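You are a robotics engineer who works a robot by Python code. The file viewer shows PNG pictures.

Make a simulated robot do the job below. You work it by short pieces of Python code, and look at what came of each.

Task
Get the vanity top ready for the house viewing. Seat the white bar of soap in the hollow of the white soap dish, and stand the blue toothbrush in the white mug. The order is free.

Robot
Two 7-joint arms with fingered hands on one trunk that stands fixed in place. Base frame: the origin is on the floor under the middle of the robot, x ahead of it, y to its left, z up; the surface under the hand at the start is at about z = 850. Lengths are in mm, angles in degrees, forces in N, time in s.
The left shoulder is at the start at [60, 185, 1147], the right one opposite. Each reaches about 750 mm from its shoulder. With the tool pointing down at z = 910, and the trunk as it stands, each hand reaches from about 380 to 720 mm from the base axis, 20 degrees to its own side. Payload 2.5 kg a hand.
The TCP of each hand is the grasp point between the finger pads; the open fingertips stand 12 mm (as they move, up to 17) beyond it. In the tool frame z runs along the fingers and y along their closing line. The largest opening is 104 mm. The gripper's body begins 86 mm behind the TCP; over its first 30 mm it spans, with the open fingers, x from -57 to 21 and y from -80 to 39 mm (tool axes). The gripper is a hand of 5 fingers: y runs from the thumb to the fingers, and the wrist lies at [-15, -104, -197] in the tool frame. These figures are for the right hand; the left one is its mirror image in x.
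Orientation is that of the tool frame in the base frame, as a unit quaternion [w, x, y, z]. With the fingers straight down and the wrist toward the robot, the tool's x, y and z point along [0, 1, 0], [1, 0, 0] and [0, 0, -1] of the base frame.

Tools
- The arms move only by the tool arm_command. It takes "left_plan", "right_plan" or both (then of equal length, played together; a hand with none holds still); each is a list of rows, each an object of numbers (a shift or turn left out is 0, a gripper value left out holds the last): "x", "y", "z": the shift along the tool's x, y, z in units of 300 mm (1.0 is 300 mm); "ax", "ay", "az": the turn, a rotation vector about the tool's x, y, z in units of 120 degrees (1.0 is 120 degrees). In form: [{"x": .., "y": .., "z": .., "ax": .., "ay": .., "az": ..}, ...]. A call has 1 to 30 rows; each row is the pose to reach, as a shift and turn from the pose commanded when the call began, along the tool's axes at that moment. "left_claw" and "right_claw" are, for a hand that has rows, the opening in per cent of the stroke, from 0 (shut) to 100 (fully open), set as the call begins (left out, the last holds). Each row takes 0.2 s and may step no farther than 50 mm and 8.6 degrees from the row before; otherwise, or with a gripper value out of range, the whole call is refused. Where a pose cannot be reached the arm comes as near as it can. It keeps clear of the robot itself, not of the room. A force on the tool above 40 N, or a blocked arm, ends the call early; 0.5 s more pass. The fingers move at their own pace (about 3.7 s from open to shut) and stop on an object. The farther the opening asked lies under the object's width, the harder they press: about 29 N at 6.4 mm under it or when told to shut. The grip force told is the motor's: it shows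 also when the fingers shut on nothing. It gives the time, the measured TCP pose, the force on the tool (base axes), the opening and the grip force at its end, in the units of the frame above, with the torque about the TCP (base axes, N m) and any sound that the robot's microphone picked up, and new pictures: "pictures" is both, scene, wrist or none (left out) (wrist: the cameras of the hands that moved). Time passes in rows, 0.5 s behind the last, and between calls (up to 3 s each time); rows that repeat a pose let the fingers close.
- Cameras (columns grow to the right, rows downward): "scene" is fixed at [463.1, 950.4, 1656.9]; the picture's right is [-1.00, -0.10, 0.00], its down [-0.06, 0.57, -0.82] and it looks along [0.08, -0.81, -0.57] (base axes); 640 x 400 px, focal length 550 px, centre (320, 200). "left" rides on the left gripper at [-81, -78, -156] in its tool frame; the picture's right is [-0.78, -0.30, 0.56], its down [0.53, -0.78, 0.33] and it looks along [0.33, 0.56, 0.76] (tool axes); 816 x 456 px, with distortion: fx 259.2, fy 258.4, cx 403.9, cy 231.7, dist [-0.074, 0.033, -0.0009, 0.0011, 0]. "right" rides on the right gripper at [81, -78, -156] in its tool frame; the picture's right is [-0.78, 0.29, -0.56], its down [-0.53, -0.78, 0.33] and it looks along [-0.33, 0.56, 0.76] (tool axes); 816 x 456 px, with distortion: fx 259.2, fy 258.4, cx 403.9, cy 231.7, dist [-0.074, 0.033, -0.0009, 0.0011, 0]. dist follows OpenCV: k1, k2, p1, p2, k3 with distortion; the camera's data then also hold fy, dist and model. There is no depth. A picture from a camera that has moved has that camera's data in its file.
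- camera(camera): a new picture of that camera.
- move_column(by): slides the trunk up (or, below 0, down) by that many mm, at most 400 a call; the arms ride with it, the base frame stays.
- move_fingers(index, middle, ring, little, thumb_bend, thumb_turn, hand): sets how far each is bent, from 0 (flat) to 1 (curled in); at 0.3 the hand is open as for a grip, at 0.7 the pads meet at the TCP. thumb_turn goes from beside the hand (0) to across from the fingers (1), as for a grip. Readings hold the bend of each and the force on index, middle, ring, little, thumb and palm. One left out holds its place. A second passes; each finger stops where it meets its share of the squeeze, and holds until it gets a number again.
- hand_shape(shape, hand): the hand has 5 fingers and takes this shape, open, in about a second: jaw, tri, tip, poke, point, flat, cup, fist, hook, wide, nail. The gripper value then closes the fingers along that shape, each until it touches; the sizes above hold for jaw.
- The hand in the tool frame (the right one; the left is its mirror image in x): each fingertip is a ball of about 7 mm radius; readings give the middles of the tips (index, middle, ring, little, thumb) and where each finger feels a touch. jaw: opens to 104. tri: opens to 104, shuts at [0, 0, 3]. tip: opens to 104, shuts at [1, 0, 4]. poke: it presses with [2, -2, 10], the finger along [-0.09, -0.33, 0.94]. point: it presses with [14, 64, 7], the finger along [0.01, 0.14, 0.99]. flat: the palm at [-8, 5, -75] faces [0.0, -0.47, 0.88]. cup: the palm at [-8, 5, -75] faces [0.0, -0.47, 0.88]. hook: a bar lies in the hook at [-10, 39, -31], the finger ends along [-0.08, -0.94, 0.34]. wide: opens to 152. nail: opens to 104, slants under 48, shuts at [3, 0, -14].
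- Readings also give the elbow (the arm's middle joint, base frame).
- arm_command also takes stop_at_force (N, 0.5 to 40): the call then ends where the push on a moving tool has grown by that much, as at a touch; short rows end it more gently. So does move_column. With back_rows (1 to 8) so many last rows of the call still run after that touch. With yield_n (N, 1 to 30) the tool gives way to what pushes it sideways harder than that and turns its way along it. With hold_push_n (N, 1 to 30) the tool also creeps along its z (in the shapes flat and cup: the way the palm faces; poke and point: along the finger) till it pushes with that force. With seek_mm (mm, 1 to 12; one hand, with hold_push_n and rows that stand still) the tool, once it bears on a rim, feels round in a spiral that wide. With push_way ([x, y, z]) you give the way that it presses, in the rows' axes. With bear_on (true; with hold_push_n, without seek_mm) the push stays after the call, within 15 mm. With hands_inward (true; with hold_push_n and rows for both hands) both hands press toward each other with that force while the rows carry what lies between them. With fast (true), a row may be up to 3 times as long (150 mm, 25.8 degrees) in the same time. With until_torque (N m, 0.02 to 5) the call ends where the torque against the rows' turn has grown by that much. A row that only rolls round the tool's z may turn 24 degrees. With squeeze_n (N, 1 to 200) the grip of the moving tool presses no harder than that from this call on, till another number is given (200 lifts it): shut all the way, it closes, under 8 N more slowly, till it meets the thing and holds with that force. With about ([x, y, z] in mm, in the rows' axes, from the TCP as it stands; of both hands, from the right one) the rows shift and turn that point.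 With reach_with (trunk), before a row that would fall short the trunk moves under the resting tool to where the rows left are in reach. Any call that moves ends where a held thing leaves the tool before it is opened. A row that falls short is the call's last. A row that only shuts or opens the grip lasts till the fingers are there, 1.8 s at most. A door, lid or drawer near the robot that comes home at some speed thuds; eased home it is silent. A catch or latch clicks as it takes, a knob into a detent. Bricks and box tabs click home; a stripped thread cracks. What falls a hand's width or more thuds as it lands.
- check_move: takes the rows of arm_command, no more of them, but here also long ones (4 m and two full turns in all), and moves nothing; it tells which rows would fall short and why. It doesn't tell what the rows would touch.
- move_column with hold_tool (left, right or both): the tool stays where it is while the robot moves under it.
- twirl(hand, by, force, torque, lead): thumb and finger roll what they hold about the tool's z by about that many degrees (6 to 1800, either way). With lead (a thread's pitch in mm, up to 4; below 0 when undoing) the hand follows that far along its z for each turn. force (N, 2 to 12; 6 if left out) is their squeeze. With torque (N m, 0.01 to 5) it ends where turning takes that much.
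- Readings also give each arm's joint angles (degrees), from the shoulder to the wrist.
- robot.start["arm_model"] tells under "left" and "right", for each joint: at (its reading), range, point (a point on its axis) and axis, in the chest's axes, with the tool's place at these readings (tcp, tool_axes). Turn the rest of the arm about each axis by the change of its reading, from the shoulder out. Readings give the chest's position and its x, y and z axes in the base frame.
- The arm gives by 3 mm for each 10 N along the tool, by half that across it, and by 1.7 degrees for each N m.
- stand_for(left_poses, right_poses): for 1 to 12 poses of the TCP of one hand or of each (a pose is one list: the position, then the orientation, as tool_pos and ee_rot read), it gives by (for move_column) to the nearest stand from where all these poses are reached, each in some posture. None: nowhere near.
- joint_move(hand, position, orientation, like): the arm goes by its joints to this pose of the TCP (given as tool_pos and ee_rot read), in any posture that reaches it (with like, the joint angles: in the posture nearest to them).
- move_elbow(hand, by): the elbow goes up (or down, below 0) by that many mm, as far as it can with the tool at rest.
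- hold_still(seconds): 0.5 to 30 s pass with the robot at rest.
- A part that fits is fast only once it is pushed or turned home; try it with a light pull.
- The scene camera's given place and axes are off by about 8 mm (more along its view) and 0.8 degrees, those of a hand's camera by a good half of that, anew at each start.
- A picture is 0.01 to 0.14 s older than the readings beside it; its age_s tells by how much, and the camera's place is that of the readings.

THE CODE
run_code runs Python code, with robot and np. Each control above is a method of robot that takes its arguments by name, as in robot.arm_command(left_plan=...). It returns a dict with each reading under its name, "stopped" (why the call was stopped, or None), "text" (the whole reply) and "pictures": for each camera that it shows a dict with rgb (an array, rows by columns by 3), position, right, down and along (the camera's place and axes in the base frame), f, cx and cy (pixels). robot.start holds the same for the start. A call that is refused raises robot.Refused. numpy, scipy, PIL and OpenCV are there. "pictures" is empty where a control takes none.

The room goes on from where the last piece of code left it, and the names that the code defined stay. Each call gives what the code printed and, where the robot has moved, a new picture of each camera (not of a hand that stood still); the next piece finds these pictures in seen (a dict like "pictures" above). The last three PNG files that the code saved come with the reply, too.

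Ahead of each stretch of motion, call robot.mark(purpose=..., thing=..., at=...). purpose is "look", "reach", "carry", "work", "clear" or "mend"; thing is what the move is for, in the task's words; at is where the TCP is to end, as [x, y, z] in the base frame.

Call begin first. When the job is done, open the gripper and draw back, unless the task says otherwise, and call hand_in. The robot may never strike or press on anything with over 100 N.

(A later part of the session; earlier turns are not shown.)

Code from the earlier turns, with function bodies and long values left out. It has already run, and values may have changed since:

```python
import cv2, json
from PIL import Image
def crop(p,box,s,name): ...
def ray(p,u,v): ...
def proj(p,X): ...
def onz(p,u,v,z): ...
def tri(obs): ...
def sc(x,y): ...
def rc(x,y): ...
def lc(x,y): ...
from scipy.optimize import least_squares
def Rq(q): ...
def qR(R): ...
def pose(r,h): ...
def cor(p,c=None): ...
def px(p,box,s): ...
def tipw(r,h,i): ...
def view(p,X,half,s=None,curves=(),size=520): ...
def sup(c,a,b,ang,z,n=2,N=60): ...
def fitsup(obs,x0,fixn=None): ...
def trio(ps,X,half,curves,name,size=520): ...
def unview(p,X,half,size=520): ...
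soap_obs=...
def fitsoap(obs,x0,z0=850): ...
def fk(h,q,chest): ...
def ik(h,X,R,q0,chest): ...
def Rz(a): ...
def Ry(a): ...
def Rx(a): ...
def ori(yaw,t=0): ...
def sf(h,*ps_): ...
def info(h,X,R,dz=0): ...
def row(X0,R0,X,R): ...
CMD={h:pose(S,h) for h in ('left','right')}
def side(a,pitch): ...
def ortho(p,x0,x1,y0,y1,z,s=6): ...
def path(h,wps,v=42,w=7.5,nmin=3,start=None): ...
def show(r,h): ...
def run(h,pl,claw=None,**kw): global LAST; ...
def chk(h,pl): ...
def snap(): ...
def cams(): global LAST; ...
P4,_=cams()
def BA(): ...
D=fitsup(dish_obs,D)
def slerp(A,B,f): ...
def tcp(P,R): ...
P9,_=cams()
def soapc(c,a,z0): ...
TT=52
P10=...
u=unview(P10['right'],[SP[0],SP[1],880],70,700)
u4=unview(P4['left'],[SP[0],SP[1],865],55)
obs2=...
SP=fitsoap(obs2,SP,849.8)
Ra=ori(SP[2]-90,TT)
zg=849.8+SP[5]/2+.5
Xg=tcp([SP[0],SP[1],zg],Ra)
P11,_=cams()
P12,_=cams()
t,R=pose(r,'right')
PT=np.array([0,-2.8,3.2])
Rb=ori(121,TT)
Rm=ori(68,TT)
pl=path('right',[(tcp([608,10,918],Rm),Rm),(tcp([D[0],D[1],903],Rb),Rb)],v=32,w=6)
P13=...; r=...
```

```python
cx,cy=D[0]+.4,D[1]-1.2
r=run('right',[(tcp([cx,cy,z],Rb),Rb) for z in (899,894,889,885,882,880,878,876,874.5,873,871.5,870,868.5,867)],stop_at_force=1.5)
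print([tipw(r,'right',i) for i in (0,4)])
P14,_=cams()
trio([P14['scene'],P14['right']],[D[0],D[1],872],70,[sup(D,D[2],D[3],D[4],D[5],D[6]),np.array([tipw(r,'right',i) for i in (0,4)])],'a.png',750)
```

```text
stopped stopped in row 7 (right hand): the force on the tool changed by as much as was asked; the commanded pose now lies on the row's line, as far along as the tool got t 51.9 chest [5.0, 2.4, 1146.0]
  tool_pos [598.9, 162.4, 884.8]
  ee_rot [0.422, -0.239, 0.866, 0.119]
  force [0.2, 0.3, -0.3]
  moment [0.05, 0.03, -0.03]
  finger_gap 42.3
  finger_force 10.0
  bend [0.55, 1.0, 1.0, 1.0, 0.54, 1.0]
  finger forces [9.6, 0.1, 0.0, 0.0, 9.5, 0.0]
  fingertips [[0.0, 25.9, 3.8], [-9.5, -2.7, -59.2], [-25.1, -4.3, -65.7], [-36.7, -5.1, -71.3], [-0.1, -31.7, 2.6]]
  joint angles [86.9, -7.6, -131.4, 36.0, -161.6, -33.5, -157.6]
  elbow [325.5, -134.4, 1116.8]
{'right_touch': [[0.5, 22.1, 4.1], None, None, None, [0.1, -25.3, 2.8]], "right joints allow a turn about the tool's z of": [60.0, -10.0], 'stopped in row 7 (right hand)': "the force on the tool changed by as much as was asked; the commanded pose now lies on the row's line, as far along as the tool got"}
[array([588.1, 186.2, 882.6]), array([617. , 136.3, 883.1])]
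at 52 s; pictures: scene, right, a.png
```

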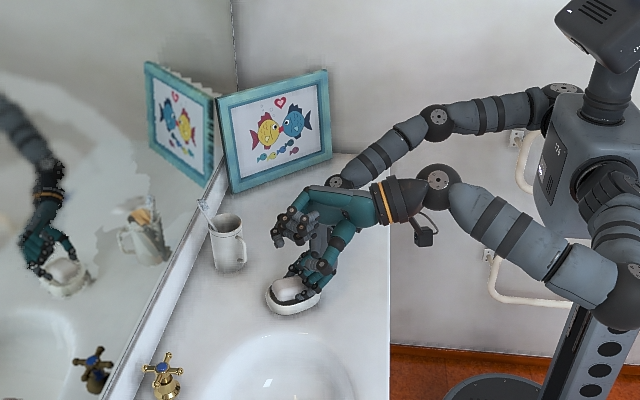

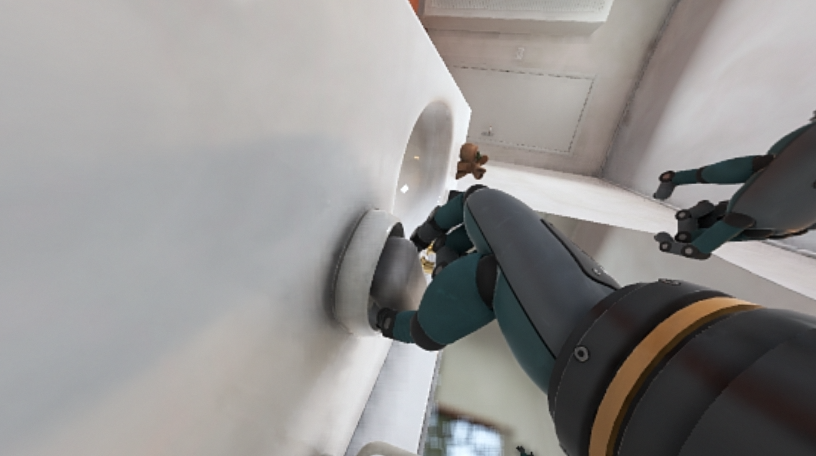

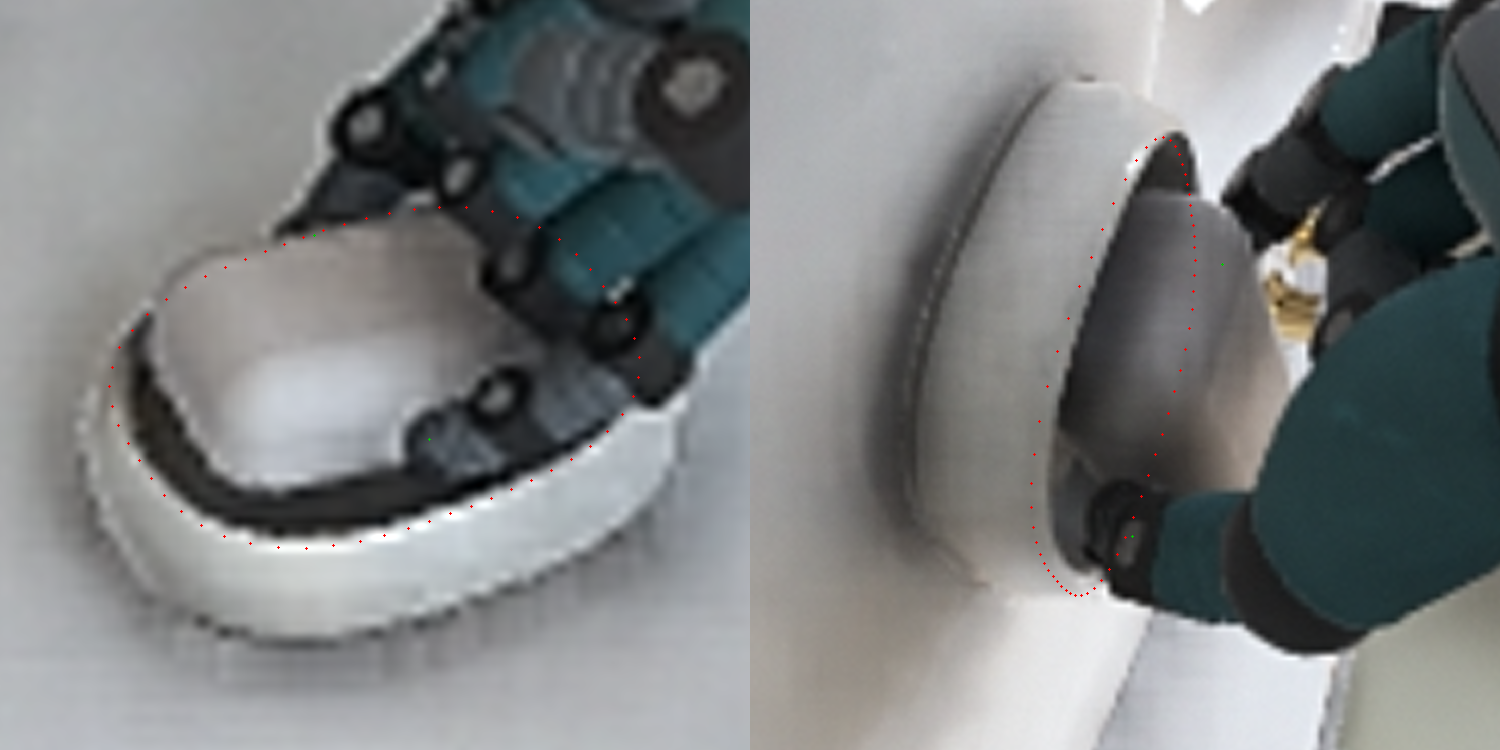

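```python
from scipy.spatial import ConvexHull
def soap_pts(c,Rs,dims=(72.7,46.5,29.5),rad=12):
    d=np.random.RandomState(0).randn(600,3); d/=np.linalg.norm(d,axis=1)[:,None]
    return c+(np.sign(d)*(np.array(dims)/2-rad)+rad*d)@Rs.T
def sil(p,pts):
    uv=proj(cor(p),pts); h=pts[ConvexHull(uv).vertices]; h=np.vstack([h,h[:1]])
    s=np.r_[0,np.cumsum(np.linalg.norm(np.diff(h,axis=0),axis=1))]; a=np.arange(0,s[-1],2.5)
    return np.stack([np.interp(a,s,h[:,i]) for i in range(3)],1)
c14=(tipw(r,'right',0)+tipw(r,'right',4))/2; c13=np.array([601.6,162.2,902.8])
def pair(P,c,tilts,name):
    Image.fromarray(np.hstack([view(P[k],[D[0],D[1],880],65,curves=[sil(P[k],soap_pts(c,Rz(31)@Ry(-a))) for a in tilts]+[sup(D,D[2],D[3],D[4],D[5],D[6])],size=750) for k in ('scene','right')])).save(name)
pair(P13,c13,[0],'a.png'); pair(P14,c14,[0,20],'b.png')
Image.fromarray(np.hstack([view(p,[D[0],D[1],865],70,size=520) for p in (P9['scene'],P13['scene'],P14['scene'])])).save('c.png')
```

```text
at 52 s; pictures: a.png, b.png, c.png
```

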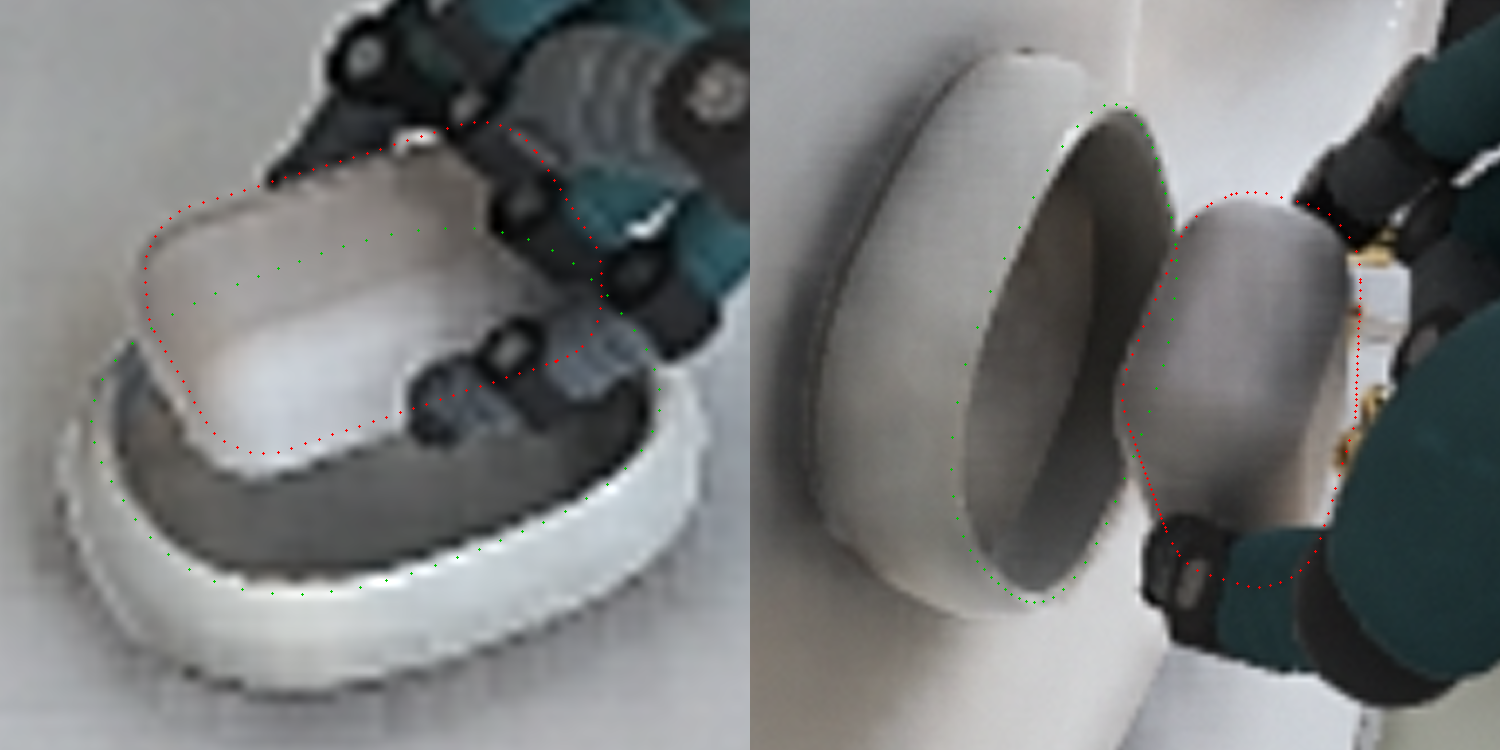

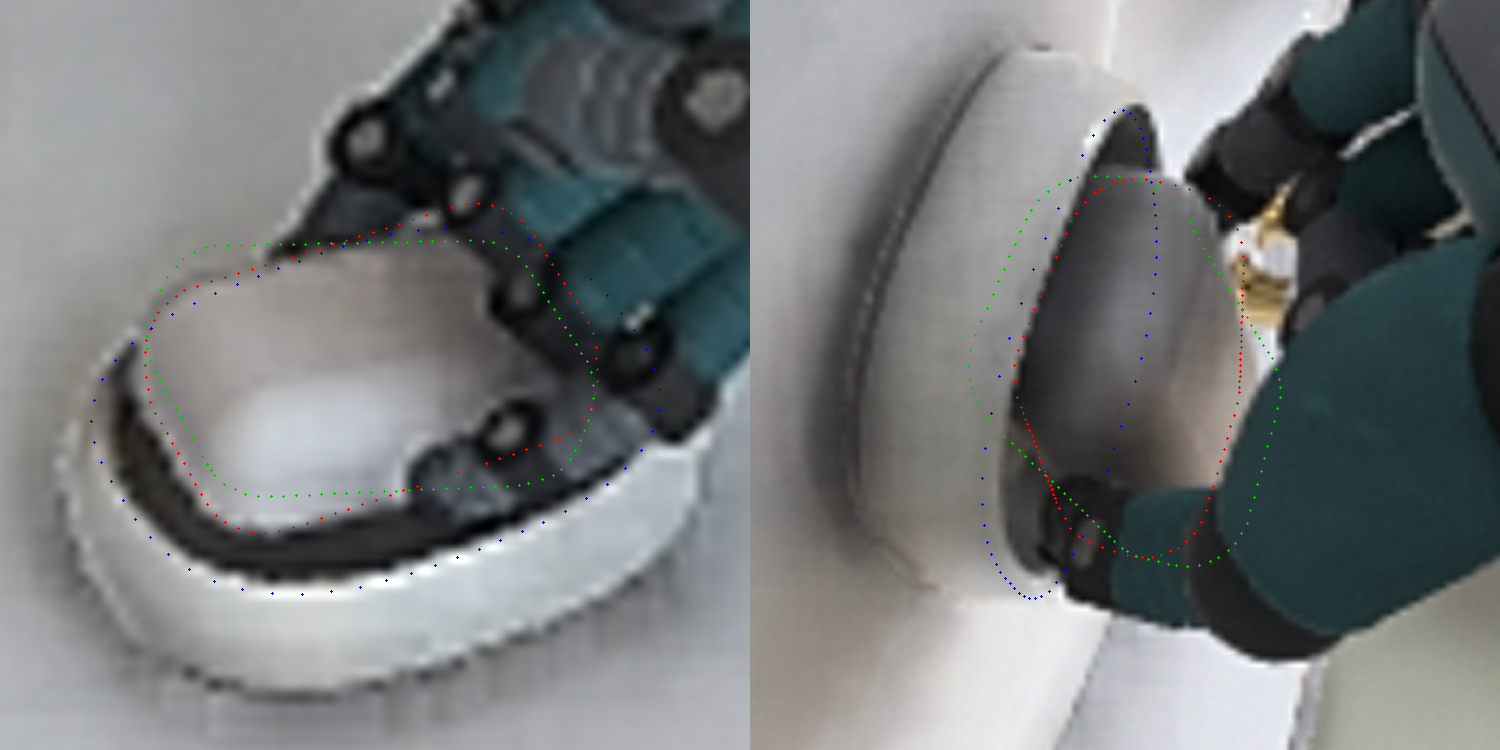

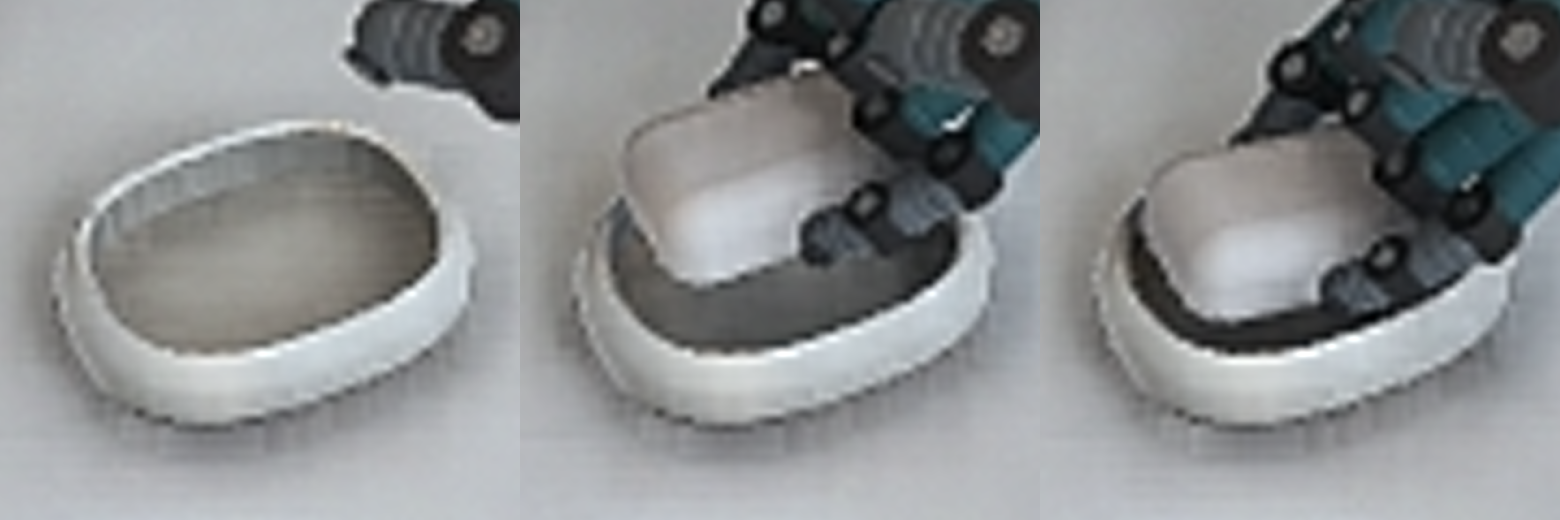

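```python
us13=unview(P13['scene'],[D[0],D[1],880],65,750); ur13=unview(P13['right'],[D[0],D[1],880],65,750)
us14=unview(P14['scene'],[D[0],D[1],880],65,750); ur14=unview(P14['right'],[D[0],D[1],880],65,750)
us9=unview(P9['scene'],[D[0],D[1],865],70,520)
def fit6(obs,x0,dims=np.array([72.7,46.5,29.5]),rad=12):
    def res(x):
        r=[];R=Rz(x[3])@Ry(-x[4]);c=x[:3]
        for p,u,v in obs:
            o,d=ray(cor(p),u,v); t=(c-o)@d+np.linspace(-60,60,481); Q=np.abs((o+t[:,None]*d-c)@R)-(dims/2-rad)
            r.append((np.linalg.norm(np.maximum(Q,0),axis=1)+np.minimum(Q.max(1),0)-rad).min())
        return r
    s=least_squares(res,x0); print(s.x,np.std(s.fun)); return s.x
o13=[us13(*a) for a in [(430,140),(340,170),(240,202),(170,230),(137,285),(150,360),(195,435),(255,478),(330,455),(395,428)]]+[ur13(*a) for a in [(1250,200),(1195,225),(1160,300),(1118,385),(1138,480),(1310,208),(1348,260),(1355,340),(1347,420)]]
o14=[us14(*a) for a in [(440,238),(350,248),(250,268),(170,295),(130,355),(160,425),(205,495),(260,533),(330,522),(395,505)]]+[ur14(*a) for a in [(1110,175),(1170,182),(1215,225),(1238,290),(1255,365),(1035,440),(1065,470)]]
a13=fit6(o13,[602,162,902,31,0]); a14=fit6(o14,[602,162,882,31,10])
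inner=[us9(*a) for a in [(92,245),(120,195),(190,160),(260,137),(320,131),(385,157),(425,210),(437,255),(400,300),(320,333),(220,353),(150,335),(110,295)]]+[ur13(*a) for a in [(1125,110),(1070,155),(1020,250),(985,350),(965,450),(975,535),(1035,592),(1085,555),(1118,490),(1170,220),(1160,150)]]
DI=fitsup(inner,D)
for a in (a13,a14): print(Rz(-DI[4])@np.r_[a[:2]-DI[:2],0])
```

```text
[603.1 164.5 901.3  33.6  -1.6] 0.5640941941680492
[603.1 164.4 882.7  32.5   9.5] 0.7228127845827899
[600.9 161.3  44.6  37.8  32.1 873.4   2.7] 0.7791804538534007
[3.6 1.5 0. ]
[3.6 1.4 0. ]
at 52 s; pictures: none, as the robot has not moved
```

```python
CMD['right']=(tcp([cx,cy,882.8],Rb),Rb)
nx,ny=cx-3.8*np.cos(np.radians(32)),cy-3.8*np.sin(np.radians(32))
robot.mark(purpose='carry',thing='white bar of soap',at=tcp([nx,ny,870],Rb).tolist())
pl=[(tcp([(cx+nx)/2,(cy+ny)/2,882.8],Rb),Rb)]+[(tcp([nx,ny,z],Rb),Rb) for z in (882,880,878,876,874.5,873,871.5,870,868.5,867)]
r=run('right',pl,stop_at_force=2.5)
print([tipw(r,'right',i) for i in (0,4)])
P15,_=cams()
trio([P15['scene'],P15['right']],[D[0],D[1],872],70,[sup(D,D[2],D[3],D[4],D[5],D[6]),np.array([tipw(r,'right',i) for i in (0,4)])],'a.png',750)
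```

```text
stopped stopped in row 7 (right hand): the force on the tool changed by as much as was asked; the commanded pose now lies on the row's line, as far along as the tool got t 53.8 chest [4.9, 2.2, 1146.0]
  tool_pos [595.0, 159.1, 879.7]
  ee_rot [0.422, -0.239, 0.866, 0.119]
  force [0.2, 0.0, -0.4]
  moment [0.01, -0.02, 0.01]
  finger_gap 42.1
  finger_force 10.0
  bend [0.55, 1.0, 1.0, 1.0, 0.54, 1.0]
  finger forces [9.6, 0.0, 0.0, 0.0, 9.8, 0.1]
  fingertips [[0.0, 25.9, 3.8], [-9.5, -2.7, -59.2], [-25.1, -4.3, -65.7], [-36.7, -5.1, -71.3], [-1.4, -31.4, 3.4]]
  joint angles [86.7, -6.7, -130.9, 37.8, -161.5, -32.5, -158.8]
  elbow [324.3, -138.7, 1119.5]
{'right_touch': [[0.3, 22.1, 3.9], None, None, None, [-1.3, -25.7, 2.8]], "right joints allow a turn about the tool's z of": [50.0, -20.0], 'stopped in row 7 (right hand)': "the force on the tool changed by as much as was asked; the commanded pose now lies on the row's line, as far along as the tool got"}
[array([584.2, 182.9, 877.5]), array([614.2, 134. , 878.6])]
at 54 s; pictures: scene, right, a.png
```

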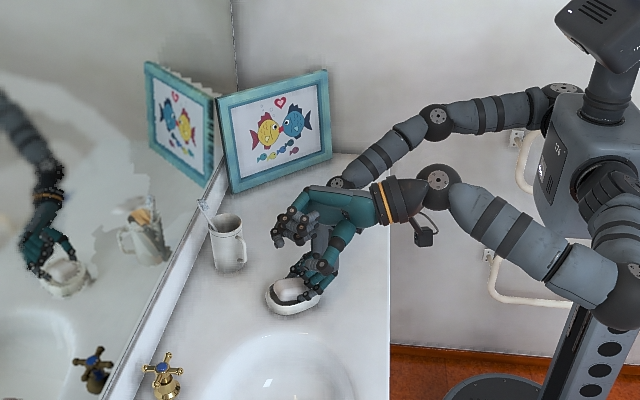

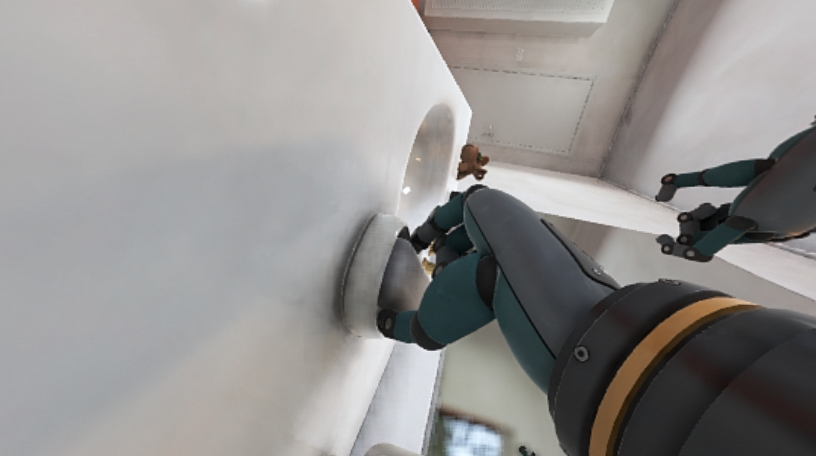

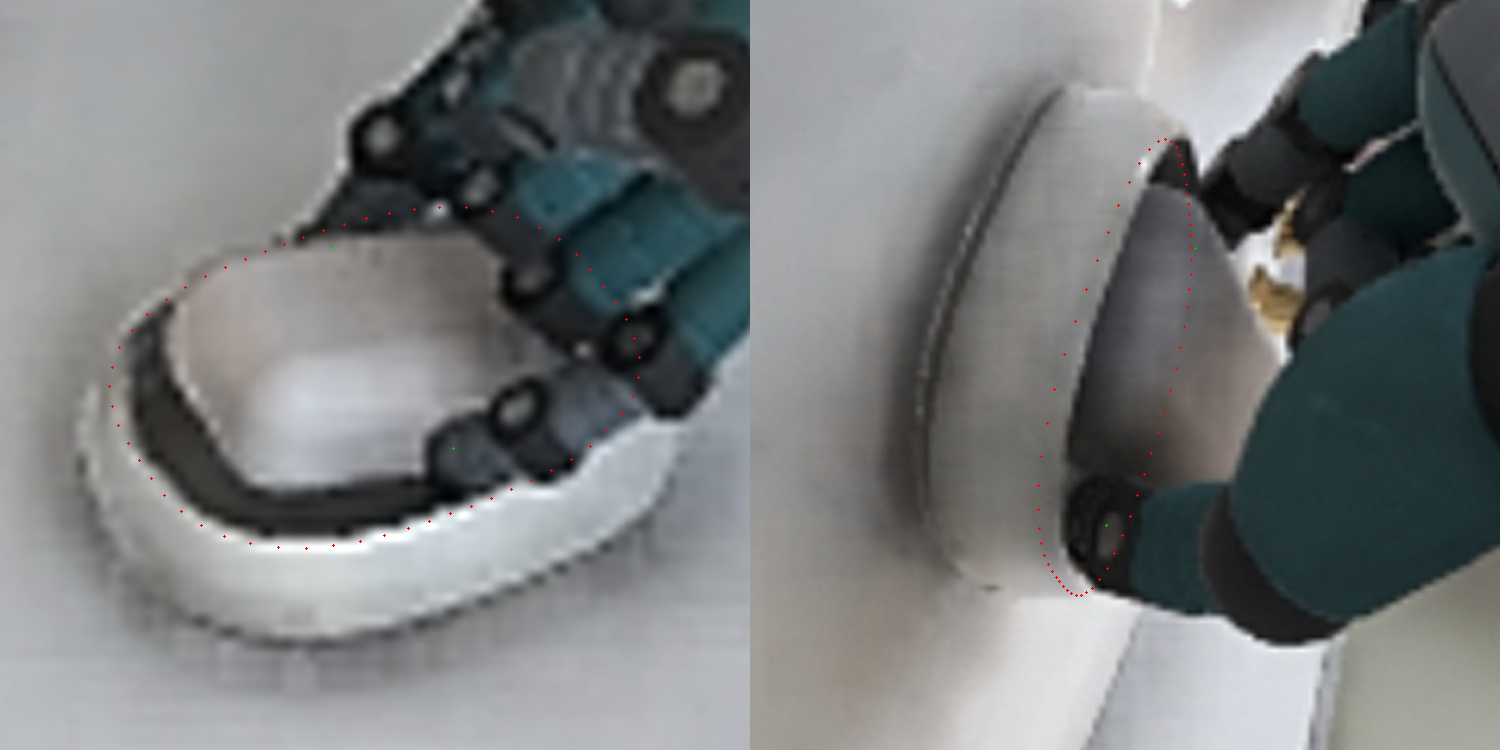

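```python
us=unview(P15['scene'],[D[0],D[1],872],70,750); ur=unview(P15['right'],[D[0],D[1],872],70,750)
o15=[us(*a) for a in [(450,236),(370,238),(280,247),(210,265),(168,325),(190,385),(225,440),(270,488),(340,488),(410,480)]]+[ur(*a) for a in [(1160,187),(1200,208),(1235,260),(1265,330),(1283,360),(1090,470)]]
a15=fit6(o15,[600,160,878,31,18])
rim=sup(DI,DI[2],DI[3],DI[4],DI[5],DI[6],N=180)
for a in (a14,a15):
    print('offset',Rz(-DI[4])@np.r_[a[:2]-DI[:2],0])
    for rad in (12,6,0):
        R=Rz(a[3])@Ry(-a[4]); L=(rim-(a[:3]-[0,0,2]))@R; Q=np.abs(L)-(np.array([72.7,46.5,29.5])/2-rad)
        d=np.linalg.norm(np.maximum(Q,0),axis=1)+np.minimum(Q.max(1),0)-rad
        print(rad,[round(float(d[i*45:(i+1)*45].min()),1) for i in range(4)])
Image.fromarray(np.hstack([view(p,[D[0],D[1],865],70,size=520) for p in (P9['scene'],P14['scene'],P15['scene'])])).save('c.png')
def avg(k,n=8):
    ims=[robot.camera(camera=k)['pictures'][k] for _ in range(n)]
    return dict(ims[0],name=k,rgb=np.mean([i['rgb'] for i in ims],0).astype(np.uint8))
A=avg('scene'); Image.fromarray(view(A,[D[0],D[1],868],65,size=900)).save('a.png')
print(P15['right']['position'],P14['right']['position'],P13['right']['position'])
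```

```text
[600.2 162.7 878.5  32.6  16.9] 0.6656995302513501
offset [3.6 1.4 0. ]
12 [5.4, 9.9, 11.5, 6.0]
6 [1.3, 7.4, 9.3, 2.4]
0 [-1.5, 4.9, 6.8, -0.5]
offset [0.2 1.6 0. ]
12 [7.9, 6.9, 8.1, 8.9]
6 [3.5, 3.7, 5.3, 5.0]
0 [-0.1, 1.4, 3.2, 1.2]
[486.1   3.9 910.8] [488.2   6.1 914.8] [489.5   6.3 934.8]
at 54 s; pictures: c.png, a.png
```

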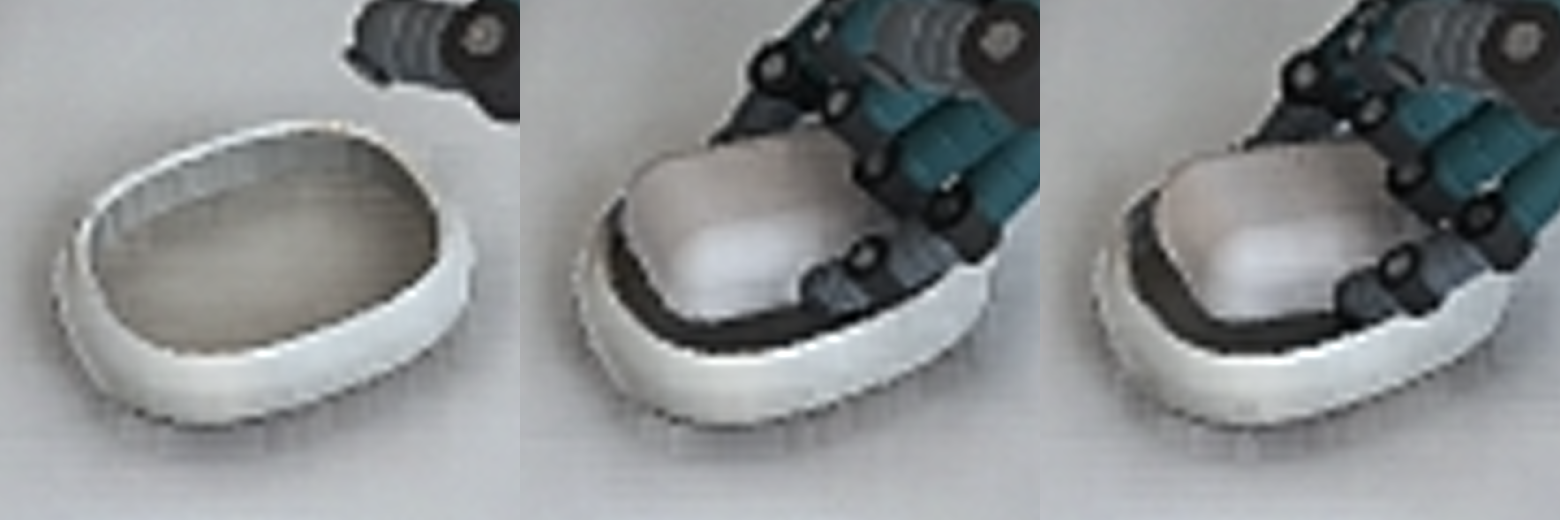

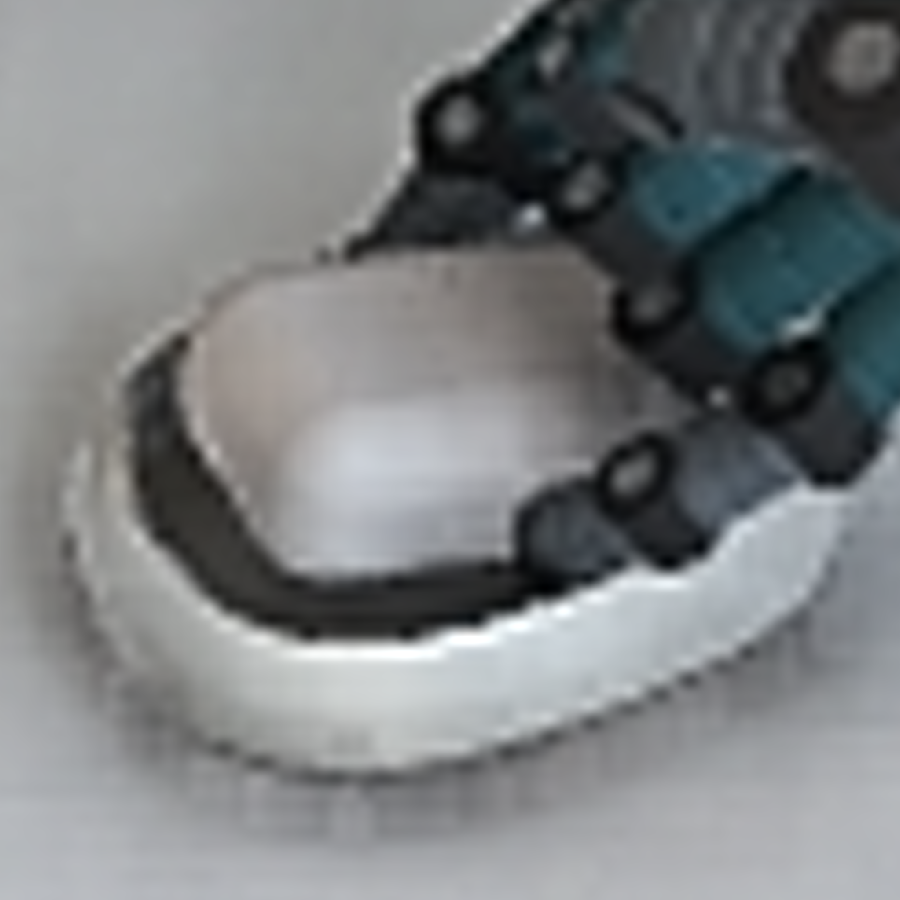

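```python
ax=np.array([np.cos(np.radians(32)),np.sin(np.radians(32)),0]); lat=np.array([-ax[1],ax[0],0])
Pc=np.array([nx,ny,877.9]); CMD['right']=(tcp(Pc,Rb),Rb)
Pn=Pc-5*ax-1*lat+[0,0,.7]
robot.mark(purpose='carry',thing='white bar of soap',at=tcp(Pn,Rb).tolist())
r=run('right',[(tcp(Pc+(Pn-Pc)*f,Rb),Rb) for f in (.35,.7,1)],stop_at_force=3)
print([tipw(r,'right',i) for i in (0,4)])
P16={k:avg(k,5) for k in ('scene','right')}
trio([P16['scene'],P16['right']],[D[0],D[1],872],70,[sup(D,D[2],D[3],D[4],D[5],D[6])],'a.png',750)
```

```text
stopped None t 54.8 chest [5.1, 2.3, 1146.0]
  tool_pos [591.8, 156.9, 879.2]
  ee_rot [0.422, -0.239, 0.866, 0.118]
  force [0.6, 1.1, 0.2]
  moment [0.04, -0.04, -0.01]
  finger_gap 42.1
  finger_force 10.7
  bend [0.55, 1.0, 1.0, 1.0, 0.54, 1.0]
  finger forces [9.9, 0.0, 0.0, 0.0, 9.9, 0.0]
  fingertips [[0.0, 25.9, 3.8], [-9.5, -2.7, -59.2], [-25.1, -4.3, -65.7], [-36.7, -5.1, -71.3], [-1.4, -31.4, 3.4]]
  joint angles [87.6, -5.0, -130.2, 41.5, -161.3, -30.6, -159.8]
  elbow [327.9, -149.7, 1120.4]
{'right_touch': [[0.3, 21.9, 4.1], None, None, None, [-1.5, -25.7, 2.7]], "right joints allow a turn about the tool's z of": [50.0, -20.0]}
[array([581.1, 180.7, 876.9]), array([611. , 131.8, 878.1])]
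at 55 s; pictures: scene, right, a.png
```

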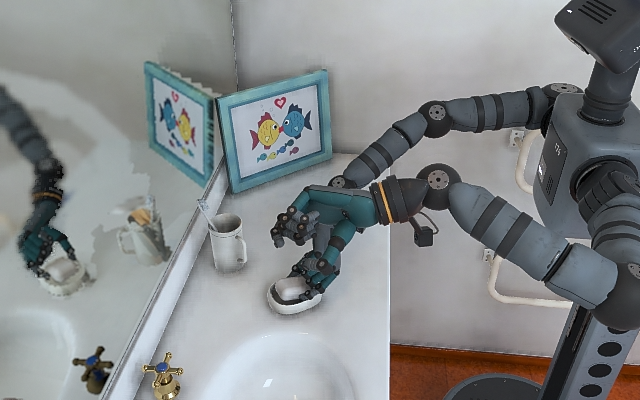

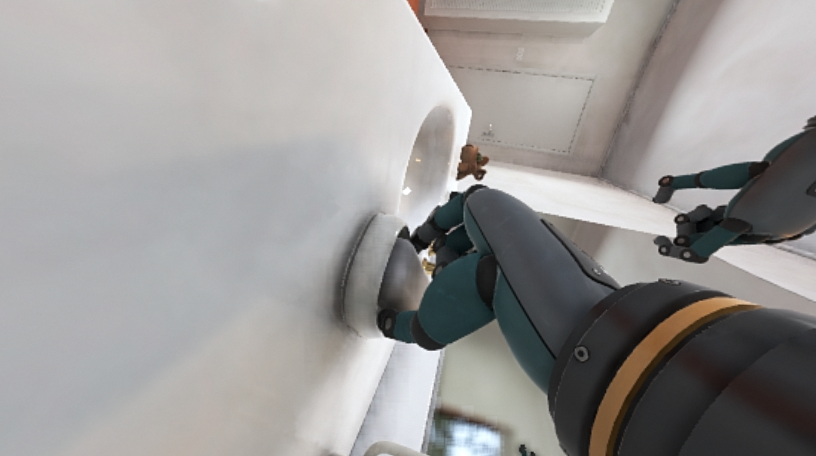

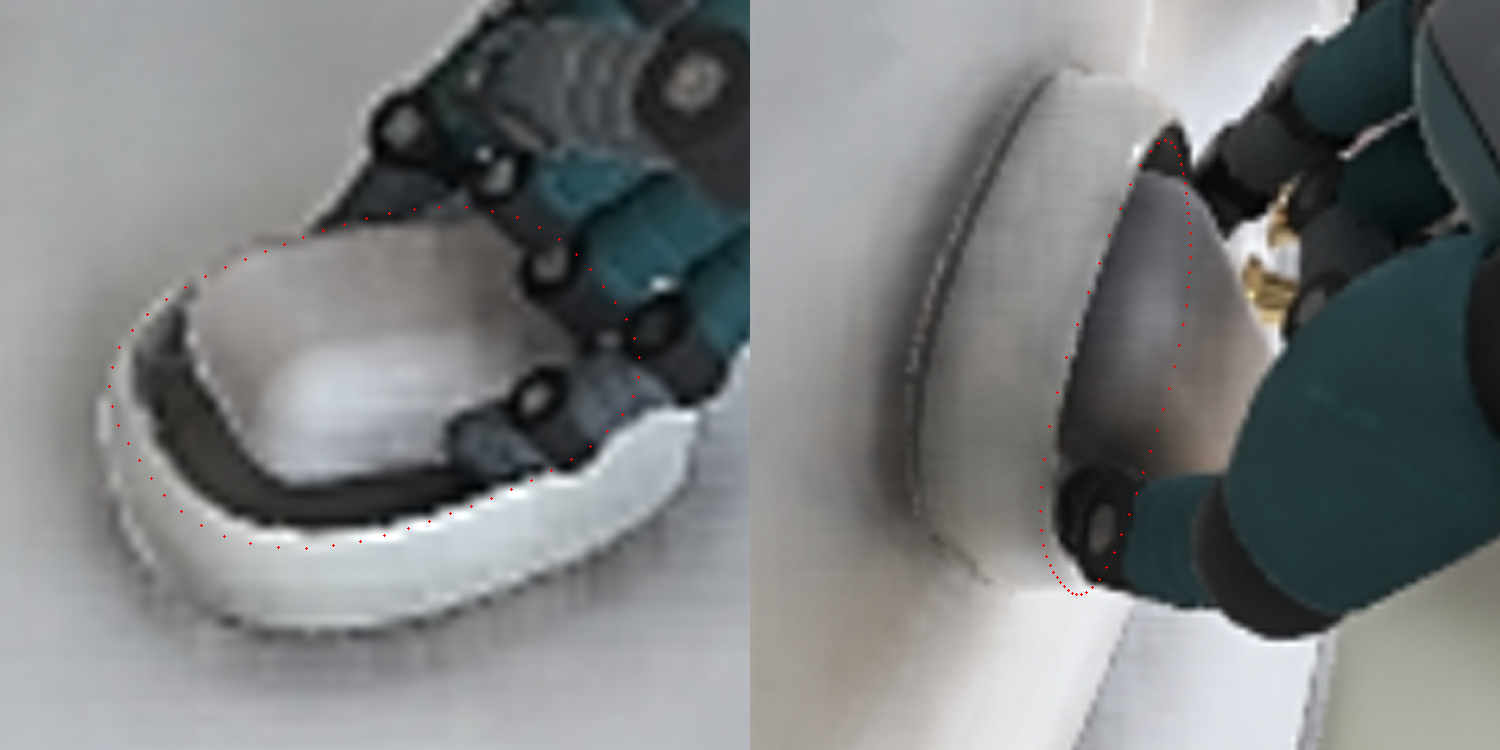

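```python
def shift2d(pa,pb,box):
    x0,y0,x1,y1=box
    a=cv2.cvtColor(pa['rgb'],cv2.COLOR_RGB2GRAY).astype(np.float32); b=cv2.cvtColor(pb['rgb'],cv2.COLOR_RGB2GRAY).astype(np.float32)
    return a,b
from scipy.ndimage import map_coordinates, gaussian_filter
def dish_motion(pa,pb):
    a=gaussian_filter(pa['rgb'].mean(2),.7); b=gaussian_filter(pb['rgb'].mean(2),.7); q=cor(pa)
    pts=np.vstack([sup(DI,DI[2]+e,DI[3]+e,DI[4],z,DI[6],N=180)[np.r_[170:180,0:55]] for e,z in [(-2,873),(-1,873),(0,873),(1,873),(2,873),(4,870),(6,865),(8,860),(8,856),(8,853),(8,850),(10,850),(12,850)]])
    va=map_coordinates(a,proj(q,pts)[:,::-1].T,order=1); c=np.r_[DI[:2],0]
    def res(x):
        vb=map_coordinates(b,proj(q,(pts-c)@Rz(x[2]).T+c+[x[0],x[1],0])[:,::-1].T,order=3); return vb*x[3]+x[4]-va
    s=least_squares(res,[-1,-1,.1,1,0.1],diff_step=1e-2,loss='soft_l1',f_scale=8); return s.x[:3]
for P in (P13,P14,P15,P16): print(dish_motion(P9['scene'],P['scene']))
dm=dish_motion(P9['scene'],P16['scene']); DN=DI.copy(); DN[:2]+=dm[:2]; DN[4]+=dm[2]
us=unview(P16['scene'],[D[0],D[1],872],70,750); ur=unview(P16['right'],[D[0],D[1],872],70,750)
o16=[us(*a) for a in [(460,222),(380,228),(295,238),(228,257),(188,315),(208,375),(243,430),(290,480),(360,478),(430,470)]]+[ur(*a) for a in [(1152,172),(1192,193),(1228,245),(1258,312),(1278,345)]]
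a16=fit6(o16,[597,160,878,31,17]); print(Rz(-DN[4])@np.r_[a16[:2]-DN[:2],0],DN)
def boxc(a):
    return a[:3]+np.array([[i*36.3,j*23.3,k] for i in (-1,1) for j in (-1,1) for k in np.linspace(-14.7,14.7,12)])@(Rz(a[3])@Ry(-a[4])).T
Image.fromarray(np.hstack([view(P16[k],[D[0],D[1],872],65,curves=[sil(P16[k],soap_pts(a16[:3],Rz(a16[3])@Ry(-a16[4]))),sup(DN,DN[2],DN[3],DN[4],DN[5],DN[6]),boxc(a16)],size=750) for k in ('scene','right')])).save('a.png')
```

```text
[ 0.8  0.9 -0.1]
[ 1.6  1.8 -1.3]
[ 1.1  2.  -1.8]
[-1.5  0.1 -0.7]
[597.  159.5 878.5  32.7  15.7] 0.5803886239235565
[-3.  -0.4  0. ] [599.4 161.4  44.6  37.8  31.3 873.4   2.7]
at 55 s; pictures: a.png
```

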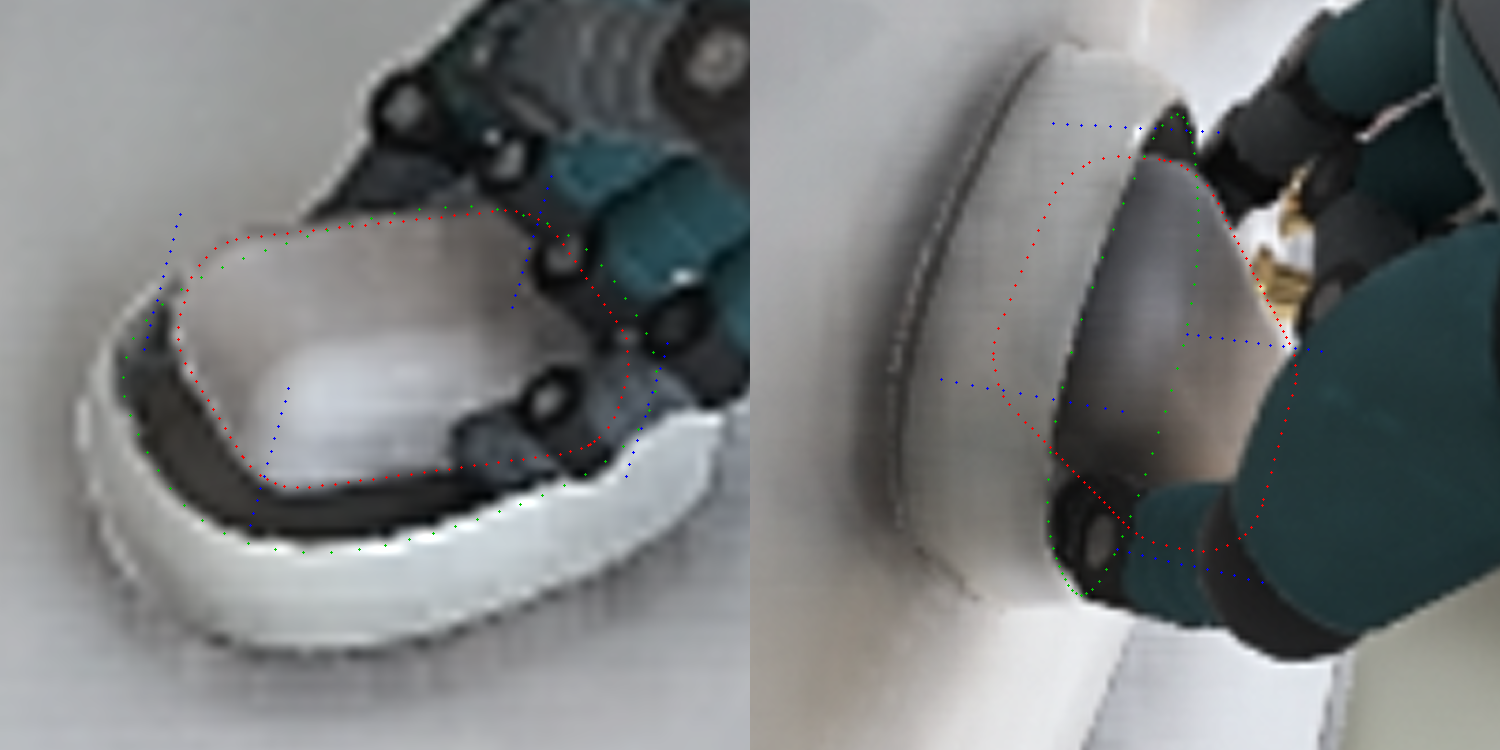

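```python
robot.mark(purpose='clear',thing='white bar of soap',at=CMD['right'][0].tolist())
r=run('right',[CMD['right']],claw=49)
P17={k:avg(k,5) for k in ('scene','right')}
cs=np.array([598.5,160,854.5+14.7])
Image.fromarray(np.hstack([view(P17[k],[D[0],D[1],872],65,curves=[sil(P17[k],soap_pts(cs,Rz(32)))],size=750) for k in ('scene','right')])).save('a.png')
```

```text
stopped None t 56.5 chest [3.4, 2.6, 1145.9]
  tool_pos [591.0, 155.9, 881.0]
  ee_rot [0.423, -0.24, 0.866, 0.119]
  force [0.4, 0.6, 2.7]
  moment [0.03, -0.04, -0.02]
  finger_gap 49.5
  finger_force 0.1
  bend [0.53, 1.0, 1.0, 1.0, 0.5, 1.0]
  finger forces [2.8, 0.0, 0.0, 0.0, 3.5, 0.0]
  fingertips [[-0.2, 29.8, 2.6], [-9.5, -2.7, -59.2], [-25.1, -4.3, -65.7], [-36.7, -5.1, -71.3], [-1.1, -34.7, 2.7]]
  joint angles [87.9, -4.8, -130.1, 41.9, -161.2, -30.5, -159.8]
  elbow [327.1, -146.7, 1123.6]
{'left_mean force': [0.11, 0.16, -0.26], 'right_mean force': [0.02, 0.82, 1.6], 'right_touch': [[3.0, 33.7, 9.4], None, None, None, [2.2, -39.3, 9.4]], "right joints allow a turn about the tool's z of": [50.0, -20.0]}
at 57 s; pictures: scene, right, a.png
```

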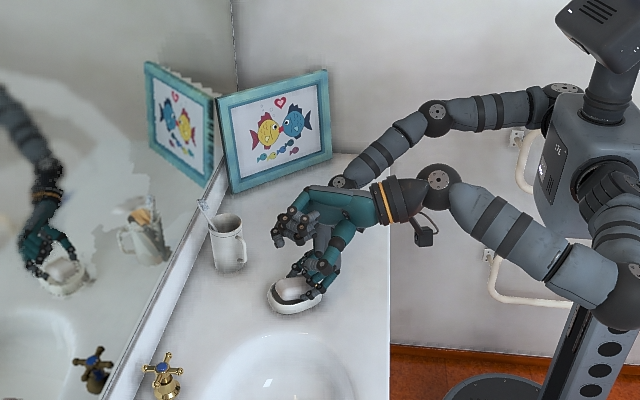

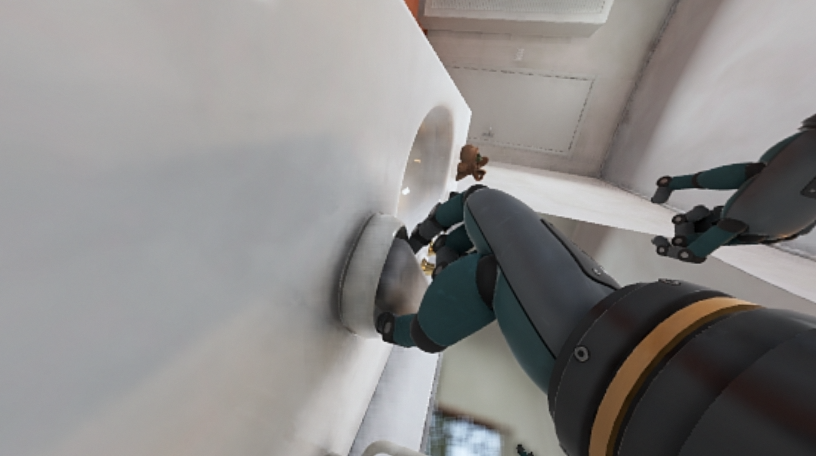

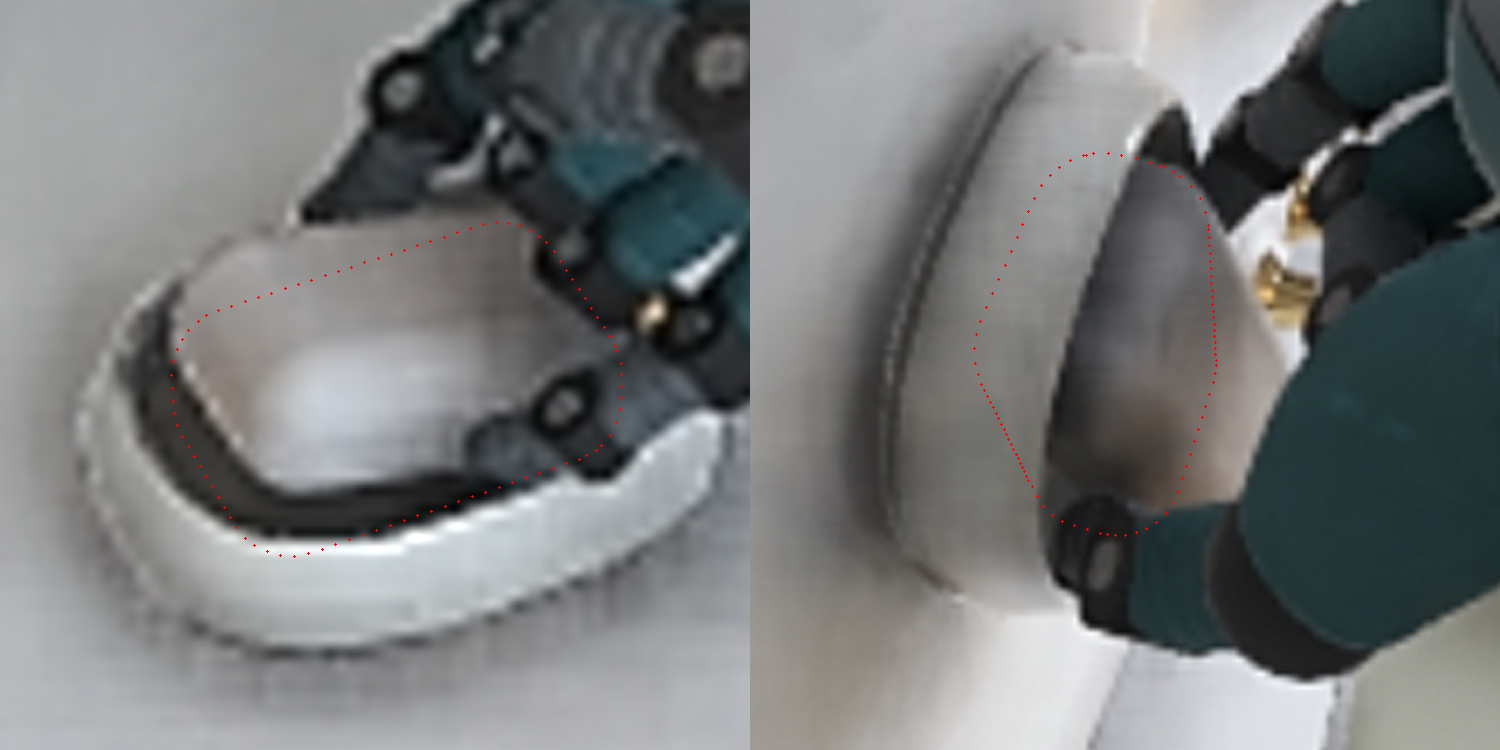

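```python
us=unview(P17['scene'],[D[0],D[1],872],65,750); ur=unview(P17['right'],[D[0],D[1],872],65,750)
o17=[us(*a) for a in [(470,210),(380,220),(300,228),(222,243),(172,320),(195,385),(232,445),(280,492),(360,486),(440,476)]]+[ur(*a) for a in [(1152,160),(1195,185),(1228,235),(1258,300),(1282,345)]]
a17=fit6(o17,a16)
Xm,Rm_=pose(r,'right'); Pm=Xm+Rm_@PT; print('pinch',Pm)
E=a17[:3]+Rz(a17[3])@Ry(-a17[4])@[36.3,0,-14.7]; print('far edge',E)
def lev(da,sh,dz):
    Q=ori(121,TT-da)@Rb.T
    return E+Q@(CMD['right'][0]-E)-sh*ax+[0,0,dz], Q@Rb
for up in (0,90):
    for da in (7,9,11,13):
        pl=[lev(0,0,up),lev(da/2,1,1+up),lev(da,4,1.5+up),lev(da,4,-8+up)]
        print(up,da,pl[2][0],robot.check_move(right_plan=[row(*CMD['right'],X,R) for X,R in pl])['text'].split('right fingertips')[0][:260])
```

```text
[597.7 159.  877.5  32.6  15. ] 0.4041682630669817
pinch [594.6 154.8 879. ]
far edge [630.5 179.9 872.7]
0 7 [589.7 153.5 887.6] every row is in reach

0 9 [590.1 153.7 889.2] every row is in reach

0 11 [590.6 154.  890.7] every row is in reach

0 13 [591.1 154.3 892.2] right hand would fall short: row 4 (row 4: joint 3, 5 at its end (1 is at the shoulder); short by 8.0 mm and 1.0 degrees; the last pose is in reach with the trunk moved by -50.0 mm; with reach_with the robot looks for a place from which the rows are in reach)

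90 7 [589.7 153.5 977.6] every row is in reach

90 9 [590.1 153.7 979.2] every row is in reach

90 11 [590.6 154.  980.7] every row is in reach

90 13 [591.1 154.3 982.2] every row is in reach
at 57 s; pictures: scene
```

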